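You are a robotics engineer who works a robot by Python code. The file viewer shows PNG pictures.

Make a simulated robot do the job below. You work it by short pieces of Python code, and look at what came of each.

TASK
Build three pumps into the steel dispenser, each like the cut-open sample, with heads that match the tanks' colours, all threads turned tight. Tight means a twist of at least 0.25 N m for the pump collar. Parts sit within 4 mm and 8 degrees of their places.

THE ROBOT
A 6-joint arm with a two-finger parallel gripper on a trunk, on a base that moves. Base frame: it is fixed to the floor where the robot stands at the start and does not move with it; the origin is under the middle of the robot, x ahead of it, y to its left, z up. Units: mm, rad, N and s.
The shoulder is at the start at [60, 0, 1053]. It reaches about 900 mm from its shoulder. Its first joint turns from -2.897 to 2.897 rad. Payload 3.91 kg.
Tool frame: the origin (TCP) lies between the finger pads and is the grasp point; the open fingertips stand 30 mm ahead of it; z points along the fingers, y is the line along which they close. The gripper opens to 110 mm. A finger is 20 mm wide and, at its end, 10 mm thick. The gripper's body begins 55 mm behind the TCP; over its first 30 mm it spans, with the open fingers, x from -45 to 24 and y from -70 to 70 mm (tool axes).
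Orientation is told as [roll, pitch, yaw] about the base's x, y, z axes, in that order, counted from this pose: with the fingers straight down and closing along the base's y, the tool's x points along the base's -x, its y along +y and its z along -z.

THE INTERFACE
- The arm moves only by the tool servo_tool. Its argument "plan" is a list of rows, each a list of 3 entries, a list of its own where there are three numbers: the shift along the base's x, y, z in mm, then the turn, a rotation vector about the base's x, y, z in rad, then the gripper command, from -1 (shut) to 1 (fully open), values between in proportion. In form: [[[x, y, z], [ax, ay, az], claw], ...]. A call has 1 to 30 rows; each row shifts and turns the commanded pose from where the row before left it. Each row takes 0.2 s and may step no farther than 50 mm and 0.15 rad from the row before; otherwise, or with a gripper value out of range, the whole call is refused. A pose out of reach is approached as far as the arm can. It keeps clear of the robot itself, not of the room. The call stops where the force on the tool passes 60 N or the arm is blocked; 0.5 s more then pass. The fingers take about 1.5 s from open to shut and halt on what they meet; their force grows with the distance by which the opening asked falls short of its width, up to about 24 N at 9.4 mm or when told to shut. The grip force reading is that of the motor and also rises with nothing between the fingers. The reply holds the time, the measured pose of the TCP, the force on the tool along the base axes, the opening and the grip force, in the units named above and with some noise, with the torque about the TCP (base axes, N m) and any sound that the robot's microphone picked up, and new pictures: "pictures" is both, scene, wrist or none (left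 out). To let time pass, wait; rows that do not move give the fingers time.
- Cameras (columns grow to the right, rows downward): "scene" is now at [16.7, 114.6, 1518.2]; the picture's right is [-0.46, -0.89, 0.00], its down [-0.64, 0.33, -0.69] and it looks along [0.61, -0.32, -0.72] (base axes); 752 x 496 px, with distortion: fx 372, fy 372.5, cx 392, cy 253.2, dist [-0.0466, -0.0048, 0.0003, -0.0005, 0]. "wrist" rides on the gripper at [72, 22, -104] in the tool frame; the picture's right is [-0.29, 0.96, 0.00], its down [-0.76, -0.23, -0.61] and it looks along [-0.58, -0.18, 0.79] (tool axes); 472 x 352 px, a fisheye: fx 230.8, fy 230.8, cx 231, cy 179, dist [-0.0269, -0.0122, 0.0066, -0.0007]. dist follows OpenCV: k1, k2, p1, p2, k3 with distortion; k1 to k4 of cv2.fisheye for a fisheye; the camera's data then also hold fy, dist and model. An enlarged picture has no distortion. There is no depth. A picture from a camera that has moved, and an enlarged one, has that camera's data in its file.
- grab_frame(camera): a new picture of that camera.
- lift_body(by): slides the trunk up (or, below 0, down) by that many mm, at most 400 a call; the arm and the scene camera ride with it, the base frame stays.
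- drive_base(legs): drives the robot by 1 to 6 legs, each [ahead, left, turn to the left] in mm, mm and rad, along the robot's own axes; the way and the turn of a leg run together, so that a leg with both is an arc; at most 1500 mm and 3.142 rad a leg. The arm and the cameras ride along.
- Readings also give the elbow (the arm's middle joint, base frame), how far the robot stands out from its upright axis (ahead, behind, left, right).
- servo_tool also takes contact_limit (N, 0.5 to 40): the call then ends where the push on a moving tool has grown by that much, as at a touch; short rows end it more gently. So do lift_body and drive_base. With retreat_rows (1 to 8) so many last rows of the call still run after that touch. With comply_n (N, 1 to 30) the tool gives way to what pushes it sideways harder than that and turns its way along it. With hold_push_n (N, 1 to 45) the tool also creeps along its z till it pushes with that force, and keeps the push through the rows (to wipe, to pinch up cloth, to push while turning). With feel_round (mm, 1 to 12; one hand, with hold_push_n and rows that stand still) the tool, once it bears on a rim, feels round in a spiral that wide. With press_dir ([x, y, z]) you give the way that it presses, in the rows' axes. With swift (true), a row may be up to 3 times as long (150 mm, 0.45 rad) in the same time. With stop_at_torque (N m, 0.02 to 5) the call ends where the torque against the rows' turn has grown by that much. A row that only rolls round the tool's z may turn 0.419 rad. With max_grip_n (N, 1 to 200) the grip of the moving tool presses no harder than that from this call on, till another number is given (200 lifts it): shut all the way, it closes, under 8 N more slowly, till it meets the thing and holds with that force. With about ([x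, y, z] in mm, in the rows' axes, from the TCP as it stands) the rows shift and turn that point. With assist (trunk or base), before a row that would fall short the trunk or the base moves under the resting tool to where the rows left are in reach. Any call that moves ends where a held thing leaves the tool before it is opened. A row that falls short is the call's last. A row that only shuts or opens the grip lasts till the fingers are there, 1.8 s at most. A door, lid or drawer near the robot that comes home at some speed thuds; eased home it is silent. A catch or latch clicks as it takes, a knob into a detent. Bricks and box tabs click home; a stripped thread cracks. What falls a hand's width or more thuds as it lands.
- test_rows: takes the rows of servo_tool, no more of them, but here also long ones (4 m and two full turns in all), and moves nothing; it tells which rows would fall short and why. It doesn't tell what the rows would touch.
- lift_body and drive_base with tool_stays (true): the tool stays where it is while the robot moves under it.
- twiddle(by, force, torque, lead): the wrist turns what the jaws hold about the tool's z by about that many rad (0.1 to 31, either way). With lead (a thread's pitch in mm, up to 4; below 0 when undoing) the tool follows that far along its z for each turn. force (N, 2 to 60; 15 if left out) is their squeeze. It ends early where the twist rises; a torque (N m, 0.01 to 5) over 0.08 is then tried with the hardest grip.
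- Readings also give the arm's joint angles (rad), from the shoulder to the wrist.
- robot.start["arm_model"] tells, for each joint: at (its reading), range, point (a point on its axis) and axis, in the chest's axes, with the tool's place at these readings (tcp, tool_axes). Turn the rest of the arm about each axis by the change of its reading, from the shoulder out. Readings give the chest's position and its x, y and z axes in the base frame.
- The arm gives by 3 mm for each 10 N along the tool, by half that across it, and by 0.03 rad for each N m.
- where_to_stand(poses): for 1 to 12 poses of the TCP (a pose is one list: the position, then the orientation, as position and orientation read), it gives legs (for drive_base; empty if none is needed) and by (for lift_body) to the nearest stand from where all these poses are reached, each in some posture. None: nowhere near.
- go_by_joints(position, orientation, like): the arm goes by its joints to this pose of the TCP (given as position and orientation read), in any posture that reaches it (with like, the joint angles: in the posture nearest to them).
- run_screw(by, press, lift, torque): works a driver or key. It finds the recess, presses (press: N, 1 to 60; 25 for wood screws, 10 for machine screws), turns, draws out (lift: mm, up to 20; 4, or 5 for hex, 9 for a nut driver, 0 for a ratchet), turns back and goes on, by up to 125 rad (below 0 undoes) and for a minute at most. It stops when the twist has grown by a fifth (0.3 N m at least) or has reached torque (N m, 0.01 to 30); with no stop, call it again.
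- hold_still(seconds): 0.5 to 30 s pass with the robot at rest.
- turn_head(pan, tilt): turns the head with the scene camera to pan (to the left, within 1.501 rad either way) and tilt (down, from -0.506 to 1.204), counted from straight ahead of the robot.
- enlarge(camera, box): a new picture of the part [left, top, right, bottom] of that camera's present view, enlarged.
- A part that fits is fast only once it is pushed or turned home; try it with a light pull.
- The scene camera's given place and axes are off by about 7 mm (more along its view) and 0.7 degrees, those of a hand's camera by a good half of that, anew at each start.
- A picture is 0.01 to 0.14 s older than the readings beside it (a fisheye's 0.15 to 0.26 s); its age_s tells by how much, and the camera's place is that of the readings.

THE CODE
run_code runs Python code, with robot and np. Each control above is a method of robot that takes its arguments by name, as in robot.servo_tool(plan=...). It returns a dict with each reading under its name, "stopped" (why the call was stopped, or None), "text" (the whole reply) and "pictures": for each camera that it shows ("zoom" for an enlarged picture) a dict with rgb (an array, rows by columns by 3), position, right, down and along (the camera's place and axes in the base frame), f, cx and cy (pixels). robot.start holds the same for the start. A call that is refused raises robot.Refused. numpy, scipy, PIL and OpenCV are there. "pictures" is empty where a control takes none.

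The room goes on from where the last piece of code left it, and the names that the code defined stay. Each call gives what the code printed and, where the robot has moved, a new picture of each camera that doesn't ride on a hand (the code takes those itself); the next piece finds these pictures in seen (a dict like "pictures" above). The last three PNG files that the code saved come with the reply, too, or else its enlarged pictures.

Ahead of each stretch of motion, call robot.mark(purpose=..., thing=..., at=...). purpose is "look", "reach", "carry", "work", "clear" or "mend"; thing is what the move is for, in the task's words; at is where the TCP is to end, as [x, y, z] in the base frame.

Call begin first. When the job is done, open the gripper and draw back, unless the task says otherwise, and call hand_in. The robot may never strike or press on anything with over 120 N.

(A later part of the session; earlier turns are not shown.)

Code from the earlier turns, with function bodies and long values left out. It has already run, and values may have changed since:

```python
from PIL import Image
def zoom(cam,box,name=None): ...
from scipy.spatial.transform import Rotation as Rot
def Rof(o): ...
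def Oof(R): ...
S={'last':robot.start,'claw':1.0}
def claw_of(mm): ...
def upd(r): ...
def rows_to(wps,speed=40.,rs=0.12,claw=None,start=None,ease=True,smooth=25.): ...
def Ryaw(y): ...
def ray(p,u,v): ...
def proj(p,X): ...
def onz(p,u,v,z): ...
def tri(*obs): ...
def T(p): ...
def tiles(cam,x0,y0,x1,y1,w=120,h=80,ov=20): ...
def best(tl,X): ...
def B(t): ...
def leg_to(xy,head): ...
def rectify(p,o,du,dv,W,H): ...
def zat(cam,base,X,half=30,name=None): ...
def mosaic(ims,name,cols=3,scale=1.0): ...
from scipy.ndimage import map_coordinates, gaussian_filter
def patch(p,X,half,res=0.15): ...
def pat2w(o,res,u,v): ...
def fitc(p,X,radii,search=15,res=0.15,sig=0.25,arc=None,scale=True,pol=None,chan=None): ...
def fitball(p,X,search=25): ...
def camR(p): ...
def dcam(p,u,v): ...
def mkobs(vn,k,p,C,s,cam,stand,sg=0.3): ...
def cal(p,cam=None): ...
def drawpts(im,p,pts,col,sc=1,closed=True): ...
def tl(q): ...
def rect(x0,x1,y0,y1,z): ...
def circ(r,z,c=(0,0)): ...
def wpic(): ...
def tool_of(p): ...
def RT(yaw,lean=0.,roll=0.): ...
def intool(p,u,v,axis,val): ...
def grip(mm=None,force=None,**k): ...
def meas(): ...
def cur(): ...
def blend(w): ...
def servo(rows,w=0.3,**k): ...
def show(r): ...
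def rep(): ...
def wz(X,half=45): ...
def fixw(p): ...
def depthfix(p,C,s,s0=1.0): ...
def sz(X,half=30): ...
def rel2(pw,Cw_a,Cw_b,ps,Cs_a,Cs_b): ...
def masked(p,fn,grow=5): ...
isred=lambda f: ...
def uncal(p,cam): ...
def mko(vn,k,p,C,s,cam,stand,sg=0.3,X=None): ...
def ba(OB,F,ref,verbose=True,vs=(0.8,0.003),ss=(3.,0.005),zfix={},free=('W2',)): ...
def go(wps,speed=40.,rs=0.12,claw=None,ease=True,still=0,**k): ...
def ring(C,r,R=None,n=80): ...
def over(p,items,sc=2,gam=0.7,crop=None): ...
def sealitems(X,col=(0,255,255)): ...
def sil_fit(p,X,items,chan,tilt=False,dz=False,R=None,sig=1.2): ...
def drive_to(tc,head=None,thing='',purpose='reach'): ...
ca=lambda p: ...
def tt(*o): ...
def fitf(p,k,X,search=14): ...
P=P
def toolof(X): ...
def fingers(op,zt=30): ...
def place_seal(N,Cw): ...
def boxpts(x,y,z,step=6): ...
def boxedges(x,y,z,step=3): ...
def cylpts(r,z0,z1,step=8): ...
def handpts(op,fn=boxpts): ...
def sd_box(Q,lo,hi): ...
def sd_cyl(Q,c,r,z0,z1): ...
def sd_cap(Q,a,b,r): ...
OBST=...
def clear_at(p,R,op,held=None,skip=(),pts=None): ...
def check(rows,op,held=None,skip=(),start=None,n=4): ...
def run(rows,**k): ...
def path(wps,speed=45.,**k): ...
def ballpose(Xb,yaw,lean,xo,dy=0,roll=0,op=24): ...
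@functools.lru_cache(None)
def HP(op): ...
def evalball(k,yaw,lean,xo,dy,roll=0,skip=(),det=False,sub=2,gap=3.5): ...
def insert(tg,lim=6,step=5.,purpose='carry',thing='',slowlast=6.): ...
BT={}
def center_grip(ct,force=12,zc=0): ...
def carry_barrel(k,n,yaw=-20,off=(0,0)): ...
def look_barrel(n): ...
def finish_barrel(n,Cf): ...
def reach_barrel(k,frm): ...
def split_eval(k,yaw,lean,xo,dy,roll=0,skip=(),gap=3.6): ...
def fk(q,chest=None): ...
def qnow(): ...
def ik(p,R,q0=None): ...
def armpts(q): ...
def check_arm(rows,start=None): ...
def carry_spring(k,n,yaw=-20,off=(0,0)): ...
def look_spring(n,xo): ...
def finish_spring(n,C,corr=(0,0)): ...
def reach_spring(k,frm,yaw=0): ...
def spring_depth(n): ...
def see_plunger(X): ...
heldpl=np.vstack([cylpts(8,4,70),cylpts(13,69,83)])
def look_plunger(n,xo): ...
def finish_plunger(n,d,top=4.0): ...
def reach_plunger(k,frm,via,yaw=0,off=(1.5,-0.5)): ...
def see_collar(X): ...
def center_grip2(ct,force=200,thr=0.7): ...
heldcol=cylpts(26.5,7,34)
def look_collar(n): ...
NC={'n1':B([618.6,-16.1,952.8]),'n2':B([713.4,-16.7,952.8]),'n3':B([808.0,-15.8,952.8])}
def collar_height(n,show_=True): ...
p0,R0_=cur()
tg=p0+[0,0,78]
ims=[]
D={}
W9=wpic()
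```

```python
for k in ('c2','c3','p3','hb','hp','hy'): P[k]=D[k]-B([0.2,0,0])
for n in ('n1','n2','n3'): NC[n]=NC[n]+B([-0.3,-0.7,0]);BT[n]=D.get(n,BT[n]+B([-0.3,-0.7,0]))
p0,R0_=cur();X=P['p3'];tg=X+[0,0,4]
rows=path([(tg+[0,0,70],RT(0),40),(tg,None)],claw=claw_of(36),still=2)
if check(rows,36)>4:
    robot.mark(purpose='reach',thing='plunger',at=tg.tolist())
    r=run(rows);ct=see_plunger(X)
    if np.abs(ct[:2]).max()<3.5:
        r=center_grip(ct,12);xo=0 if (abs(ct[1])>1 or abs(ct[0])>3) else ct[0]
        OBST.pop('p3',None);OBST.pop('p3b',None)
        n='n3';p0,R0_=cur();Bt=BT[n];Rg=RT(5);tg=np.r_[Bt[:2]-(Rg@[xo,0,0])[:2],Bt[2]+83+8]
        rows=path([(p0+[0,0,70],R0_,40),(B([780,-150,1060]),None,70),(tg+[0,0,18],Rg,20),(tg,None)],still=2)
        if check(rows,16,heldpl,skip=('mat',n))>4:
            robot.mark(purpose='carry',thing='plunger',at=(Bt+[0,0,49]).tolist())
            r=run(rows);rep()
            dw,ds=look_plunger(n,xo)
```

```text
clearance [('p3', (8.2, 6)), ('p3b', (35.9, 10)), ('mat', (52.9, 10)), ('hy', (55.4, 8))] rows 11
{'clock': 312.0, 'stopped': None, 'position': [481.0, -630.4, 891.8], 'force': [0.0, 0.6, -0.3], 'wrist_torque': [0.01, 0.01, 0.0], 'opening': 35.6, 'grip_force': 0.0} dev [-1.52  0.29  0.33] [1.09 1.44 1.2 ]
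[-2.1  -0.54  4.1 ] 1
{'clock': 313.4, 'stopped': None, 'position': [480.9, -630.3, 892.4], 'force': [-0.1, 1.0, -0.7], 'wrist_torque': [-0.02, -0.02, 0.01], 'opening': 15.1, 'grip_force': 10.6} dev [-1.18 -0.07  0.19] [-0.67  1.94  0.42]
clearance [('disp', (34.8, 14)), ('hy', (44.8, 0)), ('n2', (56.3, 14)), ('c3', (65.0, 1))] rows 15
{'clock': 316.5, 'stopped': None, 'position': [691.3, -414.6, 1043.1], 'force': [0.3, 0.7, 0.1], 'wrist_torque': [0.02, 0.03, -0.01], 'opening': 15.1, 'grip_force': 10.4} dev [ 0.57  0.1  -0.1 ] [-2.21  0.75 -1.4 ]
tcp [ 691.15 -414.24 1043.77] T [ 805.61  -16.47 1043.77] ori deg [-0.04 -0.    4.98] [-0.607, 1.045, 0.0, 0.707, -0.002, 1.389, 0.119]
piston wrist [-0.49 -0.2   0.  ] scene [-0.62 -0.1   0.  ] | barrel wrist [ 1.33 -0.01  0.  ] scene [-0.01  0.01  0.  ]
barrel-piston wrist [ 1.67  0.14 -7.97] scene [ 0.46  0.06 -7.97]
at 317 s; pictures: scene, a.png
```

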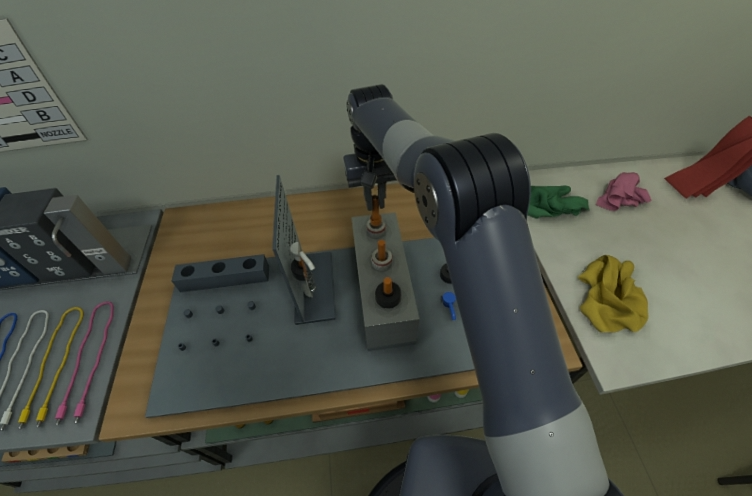

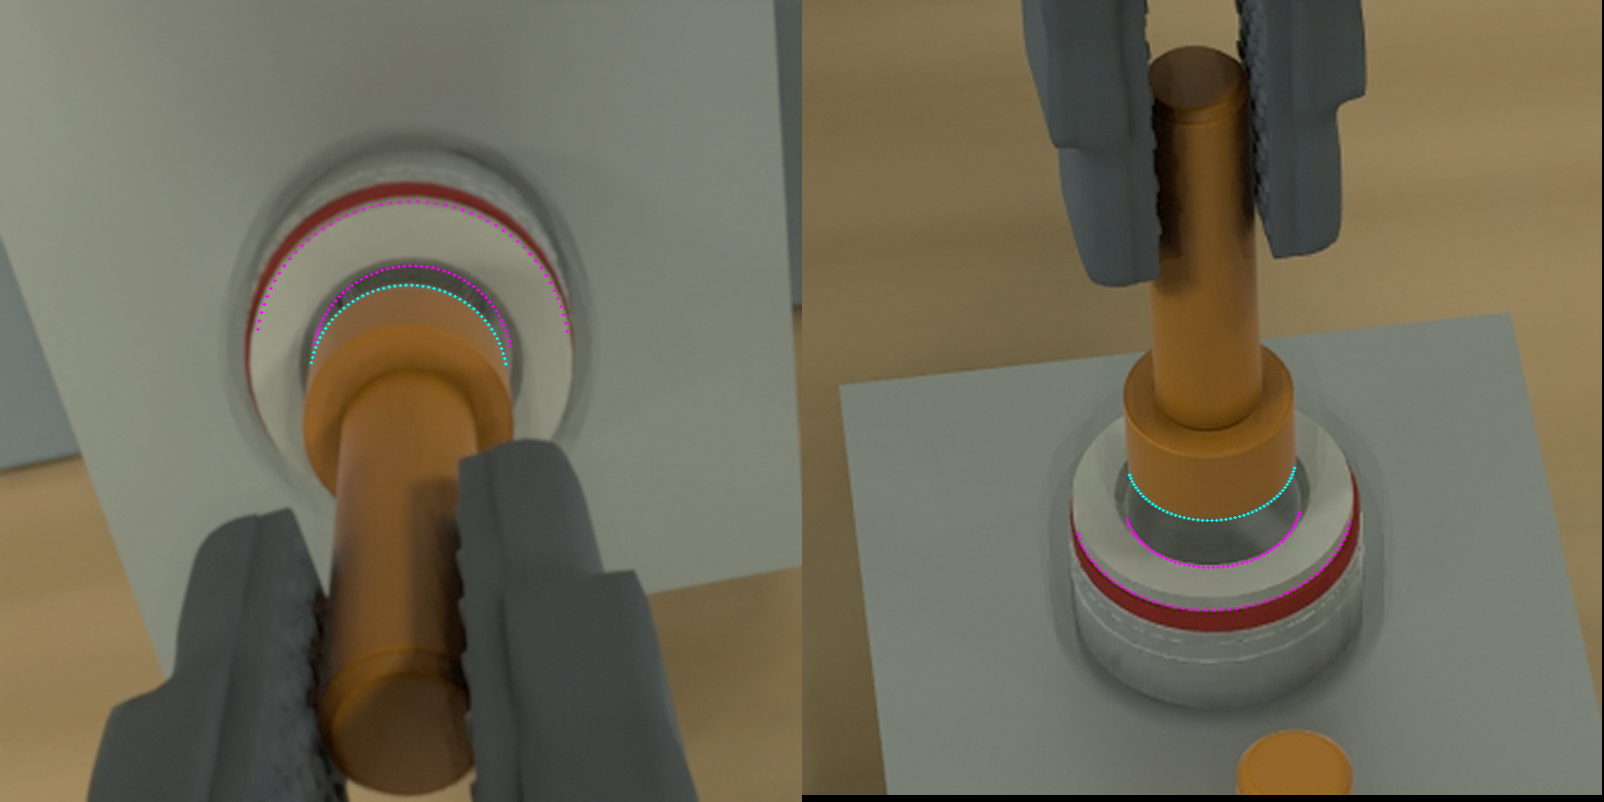

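```python
def reach_collar(k,via,yaw,lift=50,op0=36,frm=()):
    p0,R0_=cur();X=P[k]+B([0.8,0,0]);tg=X+[0,0,6.7]
    rows=path([(p0+[0,0,lift],R0_,15)]+via+[(tg+[0,0,60],RT(yaw),25),(tg,None)],claw=lambda f:claw_of(op0 if f<0.15 else 70),still=2)
    c0=check(rows[:4],op0,skip=frm)
    R4=R0_
    for r_ in rows[:4]: R4=Rot.from_rotvec(r_[1]).as_matrix()@R4
    if min(c0,check(rows[4:],70,start=(p0+np.sum([r_[0] for r_ in rows[:4]],0),R4),skip=('mat',)))>4:
        robot.mark(purpose='reach',thing='pump collar',at=tg.tolist())
        r=run(rows);return see_collar(X)
def see_collar(X):
    z=wz(X,58);zs=sz(X-[0,0,10],24)
    C,s,ov=fitc(z,X,[8.85,11.8],4,pol=[1,-1]);Cd=depthfix(z,C,s,1.012);print('collar',toolof(C),s,toolof(Cd))
    its=[(ring(C,8.85,n=40),(0,255,255)),(ring(C,11.8,n=40),(0,255,255)),(ring(C-[0,0,27.3],26.4),(0,255,0))]
    mosaic([over(z,its,1.7,0.5),over(zs,its,1.6,0.5)[:,200:1000]],'a.png');return toolof(C)
if finish_plunger('n3',0.7*(dw+ds)/2):
    ct=reach_collar('c3',[(B([815,-150,1030]),None,70)],70,frm=('n3',))
```

```text
{'clock': 318.9, 'stopped': None, 'position': [692.8, -414.9, 1003.2], 'force': [0.1, -0.5, 2.2], 'wrist_torque': [0.02, 0.0, -0.02], 'opening': 15.1, 'grip_force': 11.0} dev [0.62 0.55 1.75] [-1.53  0.6   0.22]
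{'clock': 319.9, 'stopped': None, 'position': [692.3, -414.6, 1000.7], 'force': [-0.9, 0.6, -0.1], 'wrist_torque': [0.01, 0.01, 0.02], 'opening': 36.4, 'grip_force': 0.1} dev [-0.45 -0.01 -0.84] [-0.3   1.33 -0.46]
None
stem top [0.96 0.26 0.  ] [0.09 0.05 0.  ]
clearance [('stemn3', (8.8, 0)), ('disp', (51.4, 0)), ('n2', (64.4, 0)), ('stemn2', (73.1, 2))] rows 4
clearance [('c3', (7.5, 12)), ('stemn3', (21.8, 0)), ('c2', (37.7, 12)), ('n3', (55.5, 0))] rows 13
{'clock': 323.5, 'stopped': None, 'position': [584.6, -640.3, 842.8], 'force': [-0.6, -0.5, 0.3], 'wrist_torque': [0.03, 0.02, -0.03], 'opening': 70.0, 'grip_force': 0.1} dev [-0.69 -0.2  -0.22] [-1.04  1.14 -1.72]
collar [ 0.88 -0.58  6.64] 1.0106606299470406 [ 0.79 -0.61  6.78]
at 324 s; pictures: scene, b.png, a.png
```

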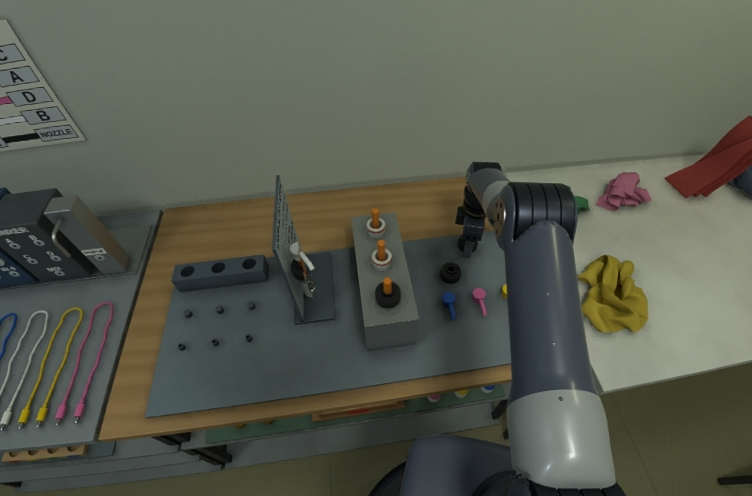

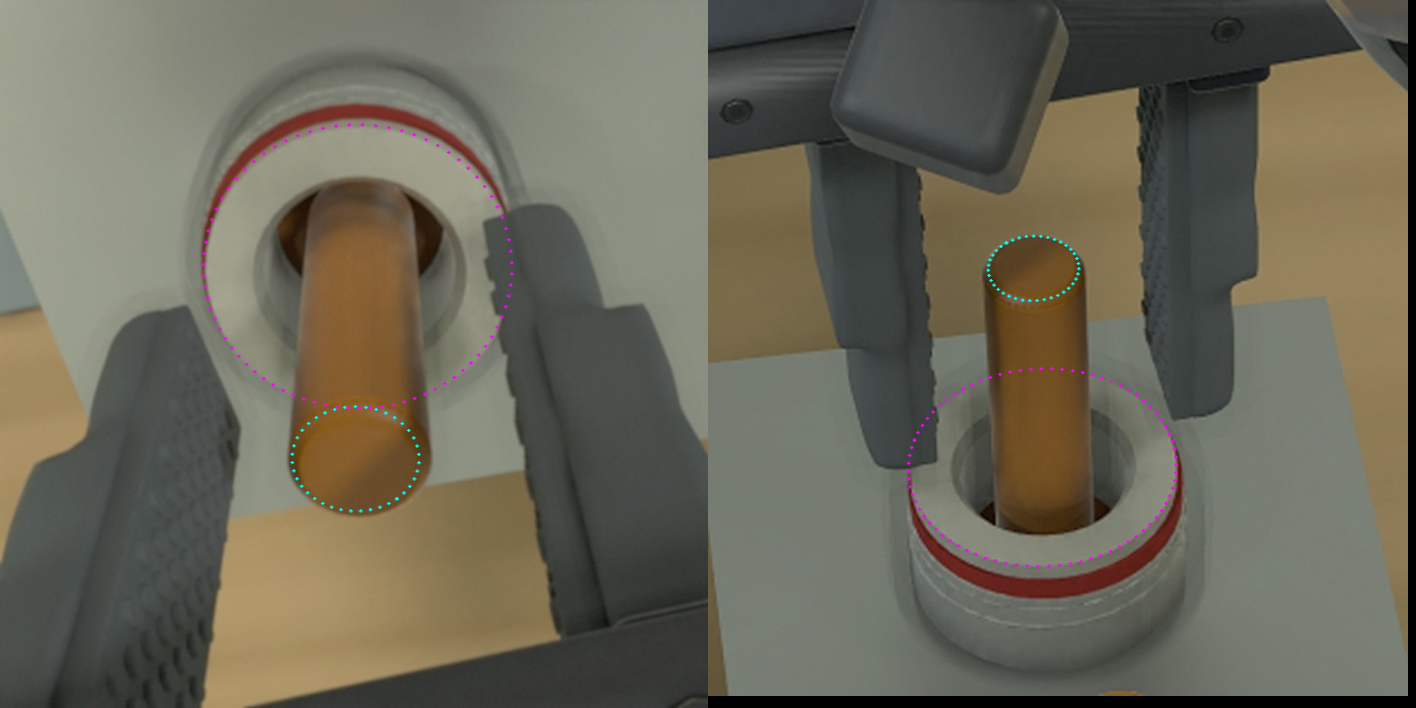

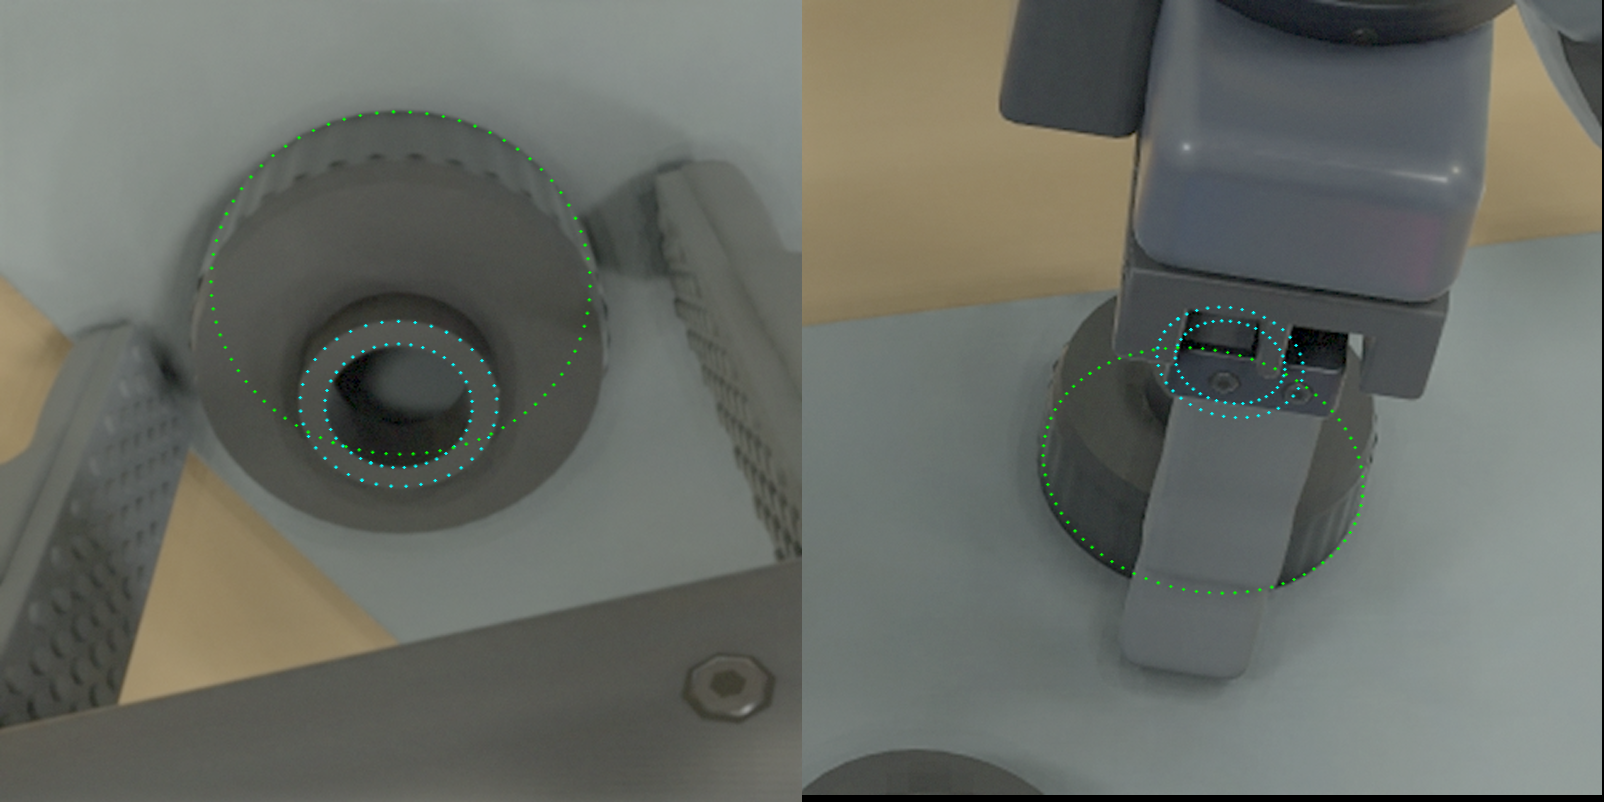

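```python
def carry_collar(k,n,via,yaw=165):
    OBST.pop(k,None)
    p0,R0_=cur();Rg=RT(yaw);tg=NC[n]+[0,0,45+34+6]
    rows=path([(p0+[0,0,70],R0_,40)]+via+[(tg+[0,0,18],Rg,20),(tg,None)],still=2,rs=0.14)
    if check(rows,52,heldcol,skip=('mat',n))>4:
        robot.mark(purpose='carry',thing='pump collar',at=(NC[n]+[0,0,28]).tolist())
        r=run(rows);rep()
        return look_collar(n)
r=center_grip2(ct,18)
Cc=carry_collar('c3','n3',[(B([815,-150,1050]),None,70)])
```

```text
{'clock': 325.2, 'stopped': None, 'position': [585.2, -641.5, 842.3], 'force': [0.6, 0.8, 0.7], 'wrist_torque': [0.0, -0.01, -0.02], 'opening': 52.2, 'grip_force': 16.6} dev [-0.1 -1.  -1. ] [ 5.39  1.92 -1.32]
clearance [('stemn3', (18.0, 16)), ('c2', (47.3, 0)), ('stemn2', (58.8, 16)), ('n2', (67.1, 16))] rows 19
{'clock': 329.4, 'stopped': None, 'position': [692.8, -414.4, 1037.6], 'force': [-0.2, 0.0, -0.1], 'wrist_torque': [-0.05, -0.02, 0.0], 'opening': 52.2, 'grip_force': 16.7} dev [ 0.39  0.8  -0.13] [3.35 2.15 1.05]
tcp [ 693.06 -415.07 1037.76] T [ 807.68  -16.23 1037.76] ori deg [ -0.01  -0.07 165.02] [-0.607, 1.058, 0.0, 0.7, 0.002, 1.386, -2.679]
collar boss [-1.24  0.1   6.7 ] 1.0115172305656455 [-0.43  0.35  5.45]
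 by scene [-3.07  0.12  6.7 ]
seal by wrist [ 1.76 -0.66  0.  ] scene [ 0.06 -0.28  0.  ] tcp [ 0.11  0.16 84.96]
at 329 s; pictures: scene, a.png
```

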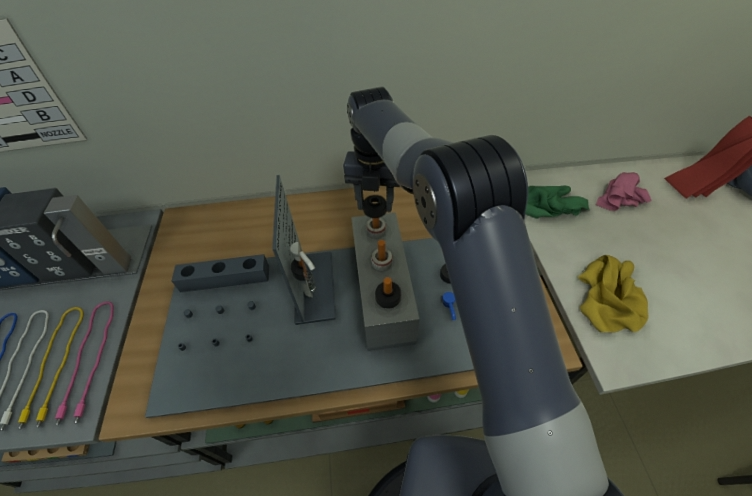

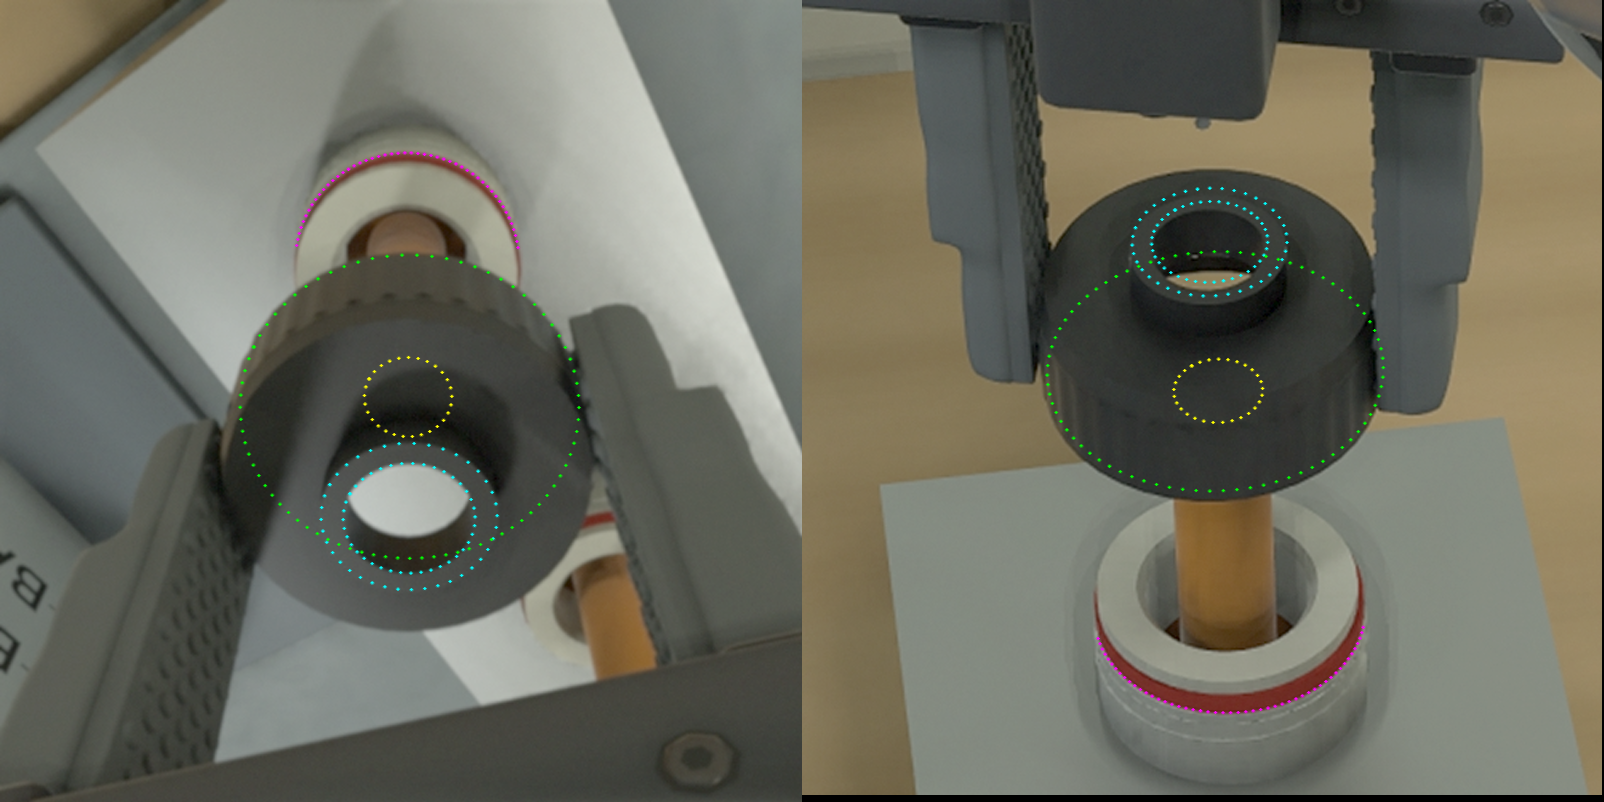

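```python
pt,Rt=cur()
r=insert(np.r_[(pt+B([2.7,-1.0,0]))[:2],977.0],lim=4,thing='pump collar',step=4.5,slowlast=8.)
pt,Rt=cur();rep()
zs=sz(pt-[0,0,20],26);z=wz(pt+Rt@[0,0,20],62)
C,s,ov=fitc(z,pt+Rt@[0,0,34],[26.4],3,pol=[1],scale=False,arc=(100,260));print(toolof(C))
mosaic([np.clip(255*(q['rgb']/255.)**0.6,0,255).astype(np.uint8) for q in (z,zs)],'a.png',scale=1.2)
```

```text
{'clock': 333.1, 'stopped': "stopped in row 15: the force on the tool changed by as much as was asked; the commanded pose now lies on the row's line, as far along as the tool got", 'position': [694.9, -417.6, 980.9], 'force': [-0.1, 1.0, 0.9], 'wrist_torque': [0.02, 0.04, 0.0], 'opening': 52.2, 'grip_force': 16.2} dev [ 0.74 -0.21  4.6 ] [2.29 1.52 0.86]
tcp [ 695.65 -417.49  981.6 ] T [811.13 -17.05 981.6 ] ori deg [ -0.05  -0.22 165.07] [-0.604, 1.133, 0.0, 0.731, 0.002, 1.281, -2.681]
[-2.41 -1.95 34.01]
at 333 s; pictures: scene, a.png
```

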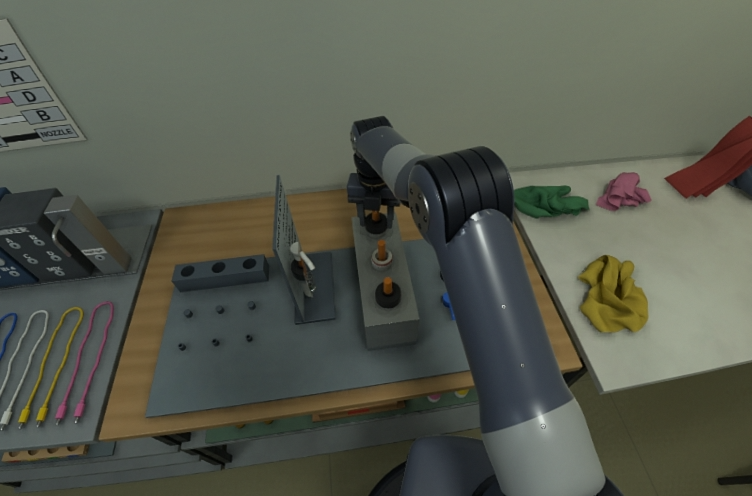

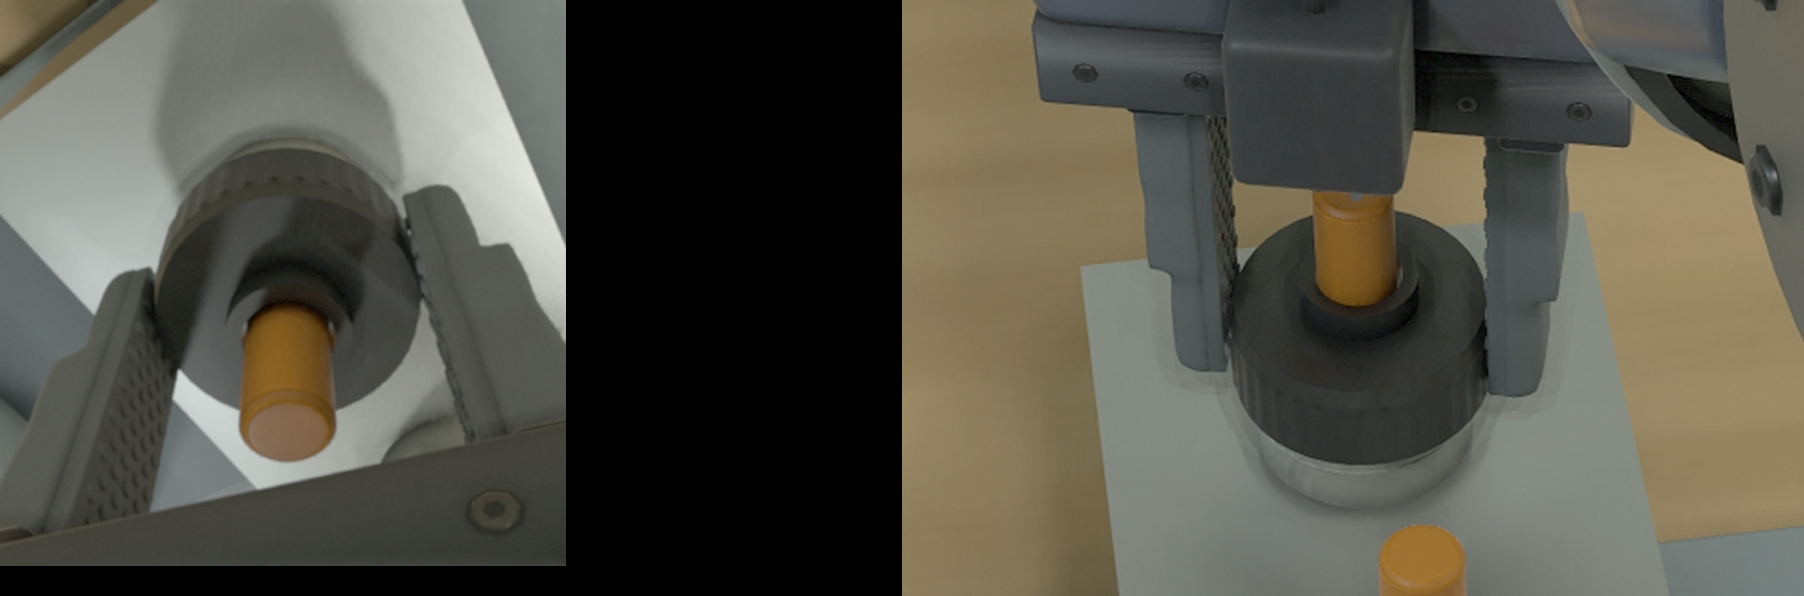

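```python
z=wz(pt+Rt@[0,0,10],55)
C,s,ov=fitc(z,np.r_[pt[:2],997.8],[7.0],4,pol=[-1],chan=[1,0.3,-1],scale=False);print('stem',toolof(C))
COL=[(26.4,0,-1,1),(26.0,19.5,1,1)]
Cw,_,Qw=sil_fit(z,pt+Rt@[-1.2,0,34],COL,[1,1,1]);print('collar wrist',toolof(Cw))
Cs,_,Qs=sil_fit(zs,pt+Rt@[-1.2,0,34],COL,[1,1,1]);print('collar scene',toolof(Cs),T(Cs))
mosaic([over(z,[(Qw,(0,255,255))],1.6,0.6),over(zs,[(Qs,(0,255,255)),(fingers(52.2),(255,255,0))],1.5,0.6)[:,200:950]],'a.png')
```

```text
stem [ -3.63  -0.94 -16.19]
collar wrist [-0.85 -0.13 34.  ]
collar scene [-4.63  0.78 34.01] [806.34 -16.54 947.6 ]
at 333 s; pictures: a.png
```

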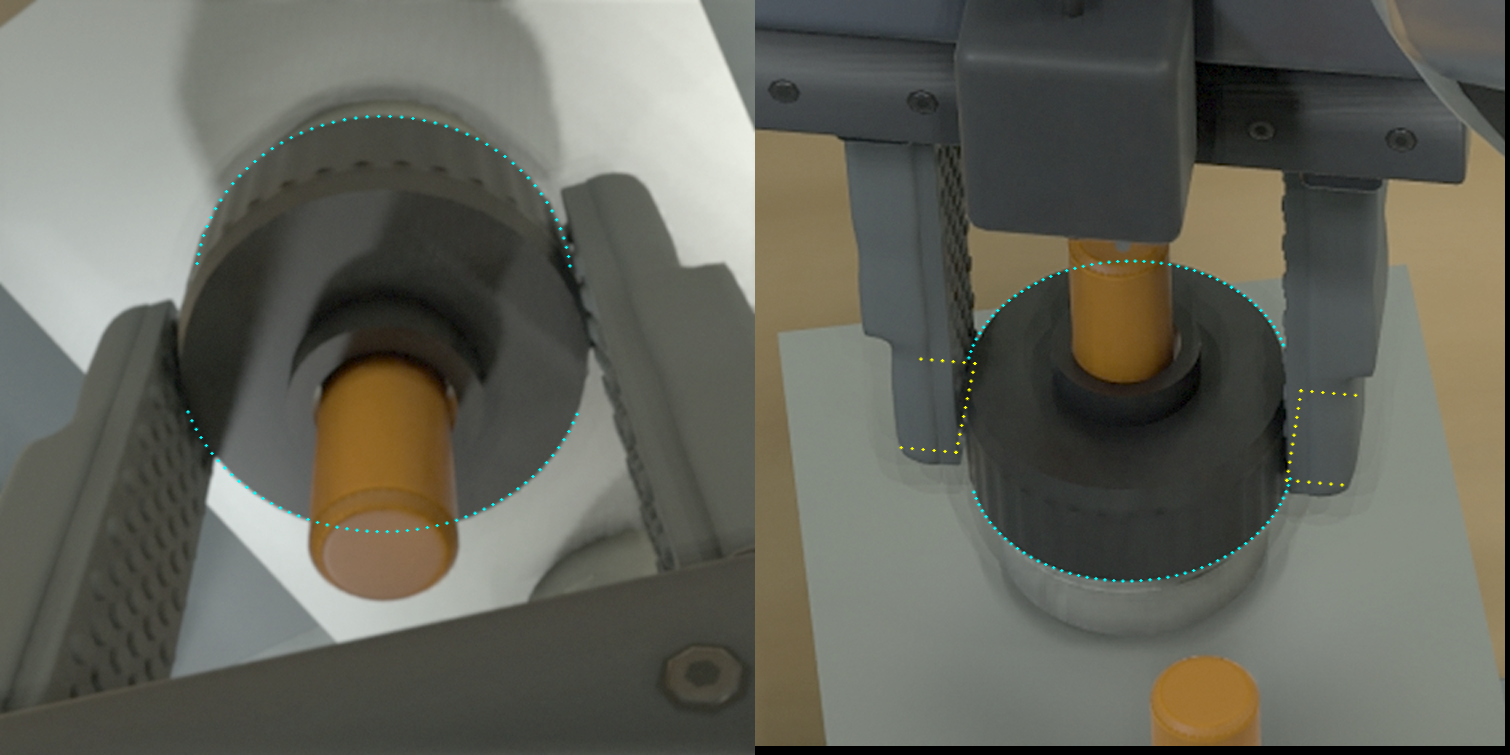

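```python
def stroke(total,ecc=None,push=5,guard=0.2):
    pt,Rt=cur();ax=Rt[:,2]
    mx=0.148 if ecc is not None else 0.36
    st=[mx*0.4,mx*0.75];n=int(np.ceil((total-2*sum(st))/mx));st=st+[(total-2*sum(st))/n]*n+st[::-1]
    rows=[];e=Rt@np.array([ecc[0],ecc[1],0]) if ecc is not None else np.zeros(3)
    for a in st:
        e2=Rot.from_rotvec(ax*a).apply(e);rows.append([(e-e2).tolist(),(ax*a).tolist(),-1]);e=e2
    assert len(rows)<=30,len(rows)
    robot.mark(purpose='work',thing='pump collar',at=[pt[0],pt[1],pt[2]-4*total/6.283])
    r=run(rows,hold_push_n=push,stop_at_torque=guard);rep();return r
def collar_edge(n):
    Cn=NC[n];p=sz(Cn,24)
    f=np.sqrt(p['rgb'].astype(float).sum(2)+5);g=np.hypot(gaussian_filter(f,1.2,order=(0,1)),gaussian_filter(f,1.2,order=(1,0)))
    v=Cn-p['position'];a=np.arctan2(v[1],v[0])+np.pi+np.linspace(-0.7,0.7,40);zz=np.arange(930,952,0.25);sc=[]
    for h in zz:
        q=proj(p,np.stack([Cn[0]+26.4*np.cos(a),Cn[1]+26.4*np.sin(a),0*a+h],1));sc.append(map_coordinates(g,[q[:,1],q[:,0]],order=1).mean())
    h=zz[int(np.argmax(sc))];print('collar lower edge',h)
    mosaic([over(p,[(ring(np.r_[Cn[:2],h],26.4),(0,255,0))],1.3,0.6)],'a.png');return h
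h0=collar_edge('n3')
r=stroke(4.15,(-1.5,0))
h1=collar_edge('n3')
```

```text
collar lower edge 946.0
!! dev (array([-0.61,  0.62, -4.38]), array([ 0.  , -0.01,  0.  ]))
{'clock': 339.6, 'stopped': None, 'position': [694.6, -415.1, 977.5], 'force': [0.2, -0.1, 3.2], 'wrist_torque': [0.08, -0.02, 0.05], 'opening': 52.2, 'grip_force': 16.6} dev [0. 0. 0.] [ 0. -0.  0.]
tcp [ 694.3  -414.35  977.23] T [808.4  -14.99 977.23] ori deg [  0.17   0.32 -72.47] [-0.606, 1.127, 0.0, 0.75, 0.007, 1.26, 1.466]
collar lower edge 943.5
at 340 s; pictures: scene, a.png
```

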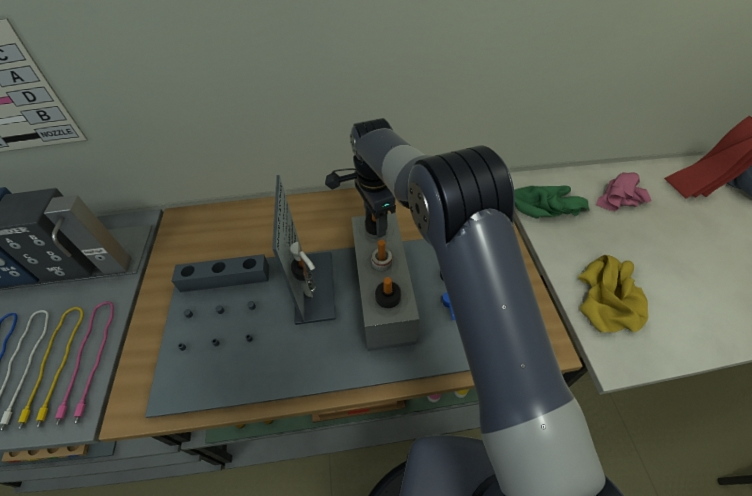

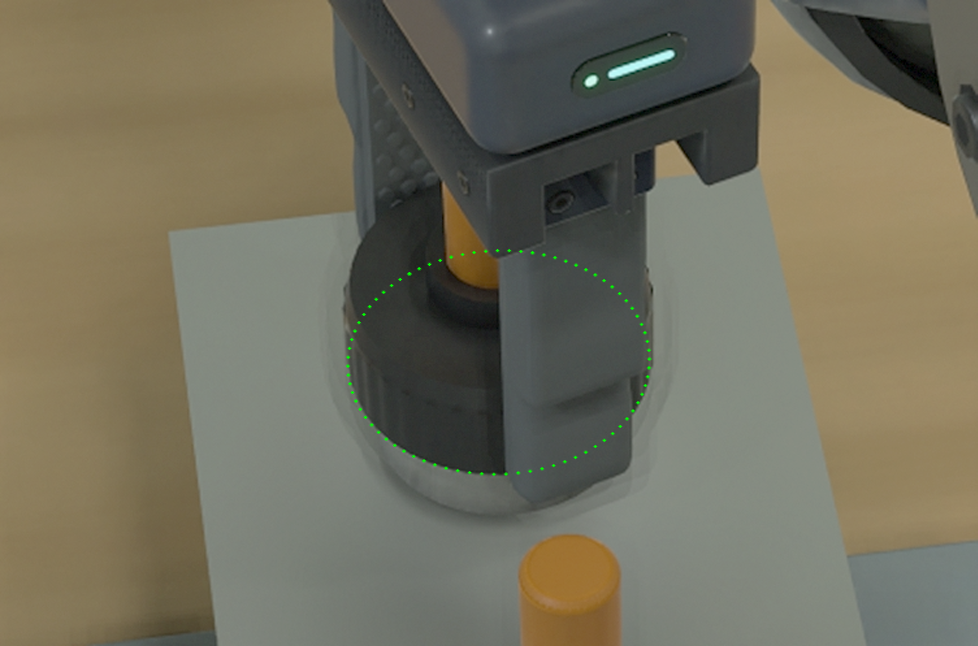

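```python
def rewind(to=-2.7,shift=(0,0),dz=0.):
    pt,Rt=cur();ax=Rt[:,2];tot=S['last']['joint angles'][6]-to
    d=Rt@np.array([shift[0],shift[1],0]);d[2]=dz
    op=claw_of(64)
    st=[0.15,0.3];n=int(np.ceil((tot-0.9)/0.4));st=st+[(tot-0.9)/n]*n+st[::-1]
    rows=[[[0,0,0],[0,0,0],op]]+[[(d if i==0 else np.zeros(3)).tolist(),(-ax*(a if i else 0.14)).tolist(),op] for i,a in enumerate(st)]+[[[0,0,0],[0,0,0],-1]]
    robot.mark(purpose='work',thing='pump collar',at=(pt+d).tolist())
    return run(rows,max_grip_n=18)
r=rewind(shift=(-1.5,0),dz=0.8)
if not r['stopped'] and np.hypot(*r['force'][:2])<6:
    r=stroke(5.45);h2=collar_edge('n3')
```

```text
{'clock': 344.3, 'stopped': None, 'position': [694.1, -416.3, 976.8], 'force': [0.4, 0.2, 0.3], 'wrist_torque': [-0.04, -0.02, -0.02], 'opening': 52.4, 'grip_force': 16.7} dev [ 0.27 -0.49 -1.46] [ 1.87 -0.78 -8.29]
!! dev (array([-0.34, -0.44, -4.23]), array([-0.,  0., -0.]))
{'clock': 348.1, 'stopped': None, 'position': [693.7, -417.0, 973.3], 'force': [-1.7, 1.0, 3.6], 'wrist_torque': [-0.15, 0.05, 0.04], 'opening': 52.3, 'grip_force': 16.7} dev [0. 0. 0.] [-0.  0. -0.]
tcp [ 693.73 -416.4   973.36] T [808.92 -17.06 973.36] ori deg [  -0.27    0.14 -146.97] [-0.604, 1.136, 0.0, 0.752, 0.007, 1.251, 2.761]
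collar lower edge 940.0
at 348 s; pictures: scene, a.png
```

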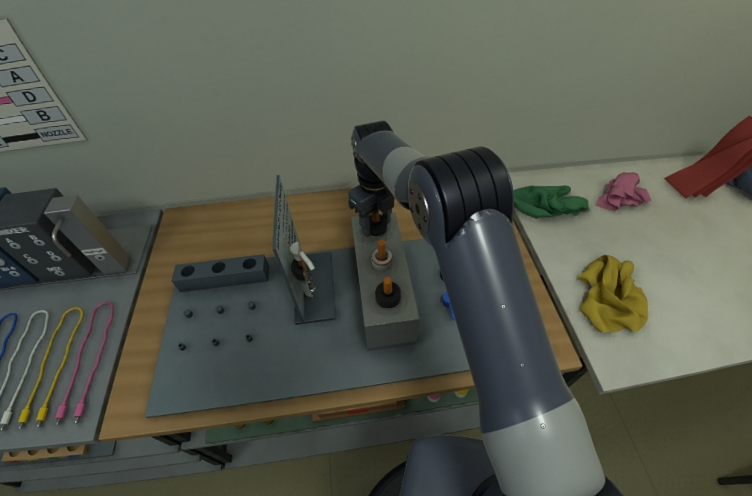

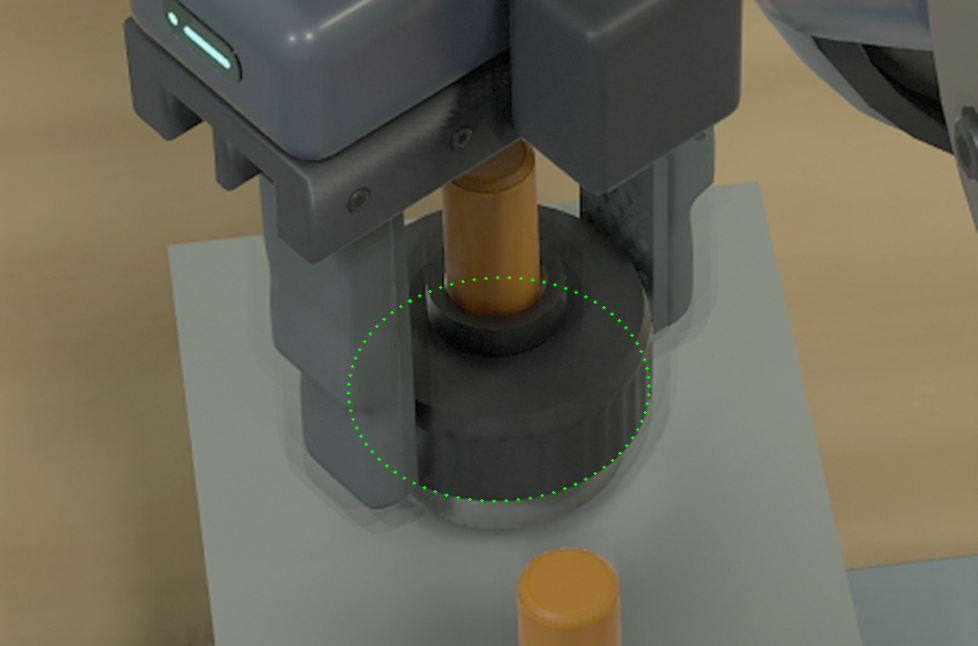

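```python
def tighten(n):
    pt,Rt=cur();robot.mark(purpose='work',thing='pump collar',at=[pt[0],pt[1],970.3])
    r=upd(robot.twiddle(by=6,force=15,torque=0.38,lead=4));print([l for l in r['text'].split('\n') if l.split(':')[0] in ('clock','position','opening','fingers rolled','strokes','stopped','heard','wrist_torque')])
    S['cmd']=meas();S['claw']=claw_of(r['opening']);rep();collar_height(n);return r
r=rewind(dz=0.8)
if not r['stopped'] and np.hypot(*r['force'][:2])<6:
    r=stroke(4.5);h3=collar_edge('n3')
    r=tighten('n3')
```

```text
{'clock': 353.1, 'stopped': None, 'position': [693.2, -416.1, 971.0], 'force': [0.0, 1.2, 0.5], 'wrist_torque': [-0.03, -0.05, 0.0], 'opening': 51.5, 'grip_force': 16.2} dev [ 0.3   0.13 -3.5 ] [2.21 0.55 2.05]
!! dev (array([-0.47,  0.44, -4.49]), array([ 0., -0.,  0.]))
{'clock': 356.5, 'stopped': None, 'position': [693.2, -415.8, 969.3], 'force': [1.5, -0.4, 4.9], 'wrist_torque': [0.1, -0.02, 0.02], 'opening': 51.5, 'grip_force': 16.1} dev [0. 0. 0.] [ 0. -0.  0.]
tcp [ 693.34 -415.92  968.62] T [808.35 -16.83 968.62] ori deg [ -0.09   0.54 -92.41] [-0.602, 1.143, 0.0, 0.752, 0.01, 1.246, 1.806]
collar lower edge 937.25
['clock: 376.1', 'position: [694.9, -416.2, 966.6]', 'wrist_torque: [-0.01, -0.01, 0.01]', 'opening: 65.4', 'fingers rolled: 1.641', 'strokes: 3', 'stopped: the twist at the wrist rose to the torque asked for']
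tcp [ 694.53 -416.26  966.54] T [809.55 -16.54 966.54] ori deg [ 0.46  0.25 40.28] [-0.604, 1.152, 0.0, 0.738, 0.007, 1.258, -0.504]
collar lower edge z (scene, wrist) [np.float64(933.25), np.float64(937.75)] sample gives 936.3
at 376 s; pictures: scene, a.png, b.png
```

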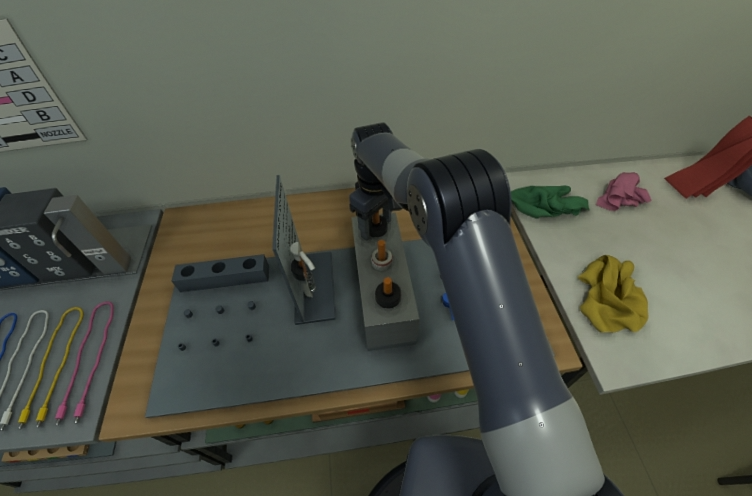

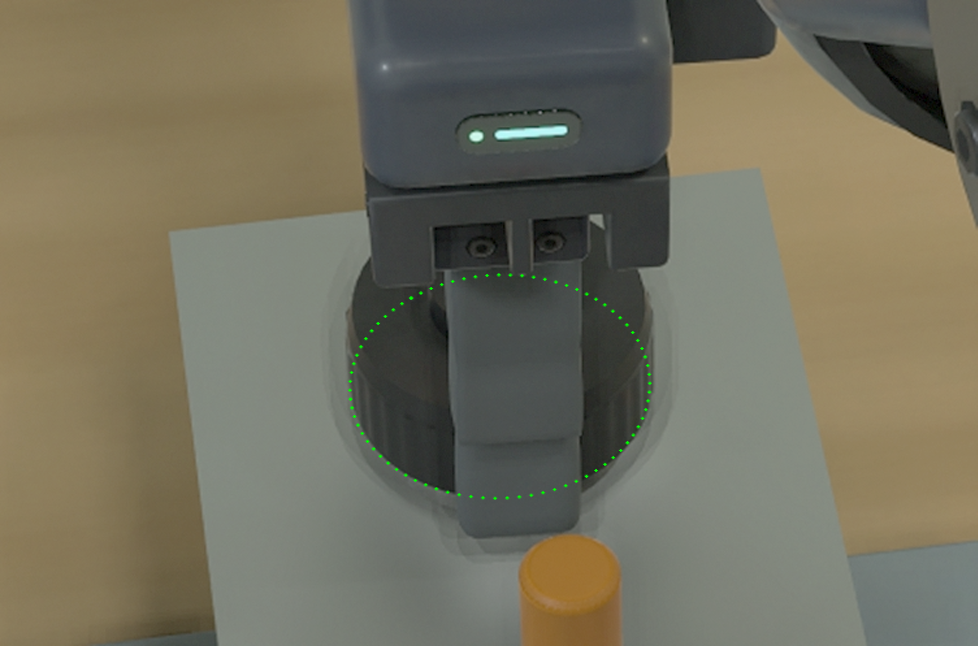

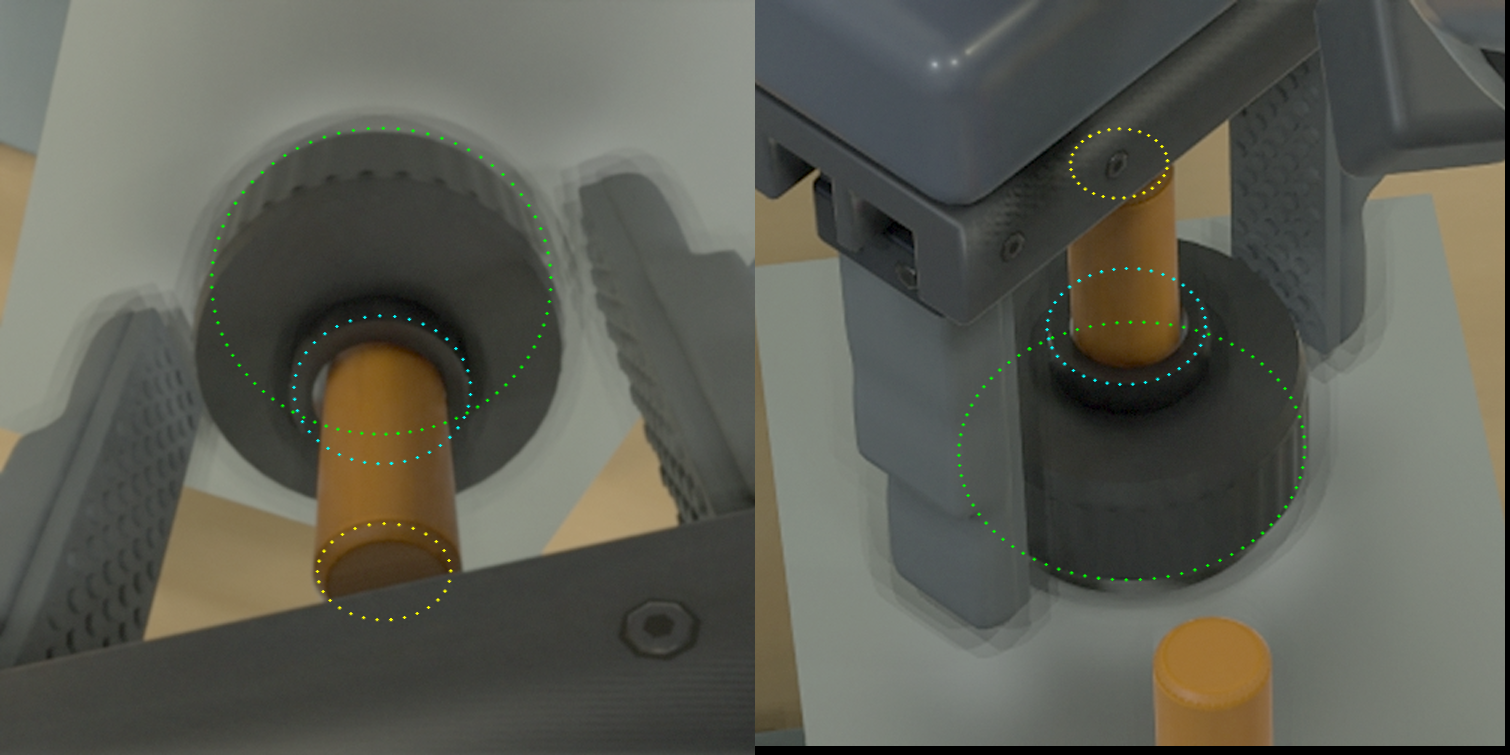

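```python
OBST['n3']=(sd_cyl,(T(NC['n3'])[:2],27,920,964))
p0,R0_=cur();X=P['c2']+B([0.3,0,0]);tg=X+[0,0,6.7]
rows=path([(p0+[0,0,90],RT(42),20),(B([760,-150,1040]),None,60),(tg+[0,0,60],RT(70),25),(tg,None)],claw=claw_of(68),still=2)
if check(rows,66,skip=('mat',))>3.5:
    robot.mark(purpose='reach',thing='pump collar',at=tg.tolist())
    r=run(rows);ct=see_collar(X)
```

```text
clearance [('n3', (4.9, 0)), ('c2', (6.1, 10)), ('disp', (16.6, 0)), ('hb', (19.1, 12))] rows 15
{'clock': 379.1, 'stopped': None, 'position': [543.1, -535.4, 843.3], 'force': [0.7, 0.1, -0.1], 'wrist_torque': [0.03, 0.03, -0.01], 'opening': 68.2, 'grip_force': 0.0} dev [ 0.38 -0.46  0.57] [ 2.46 -0.06 -1.99]
collar [ 0.97 -0.64  6.87] 1.0013313957748442 [ 0.24 -0.88  8.04]
at 379 s; pictures: scene, a.png
```

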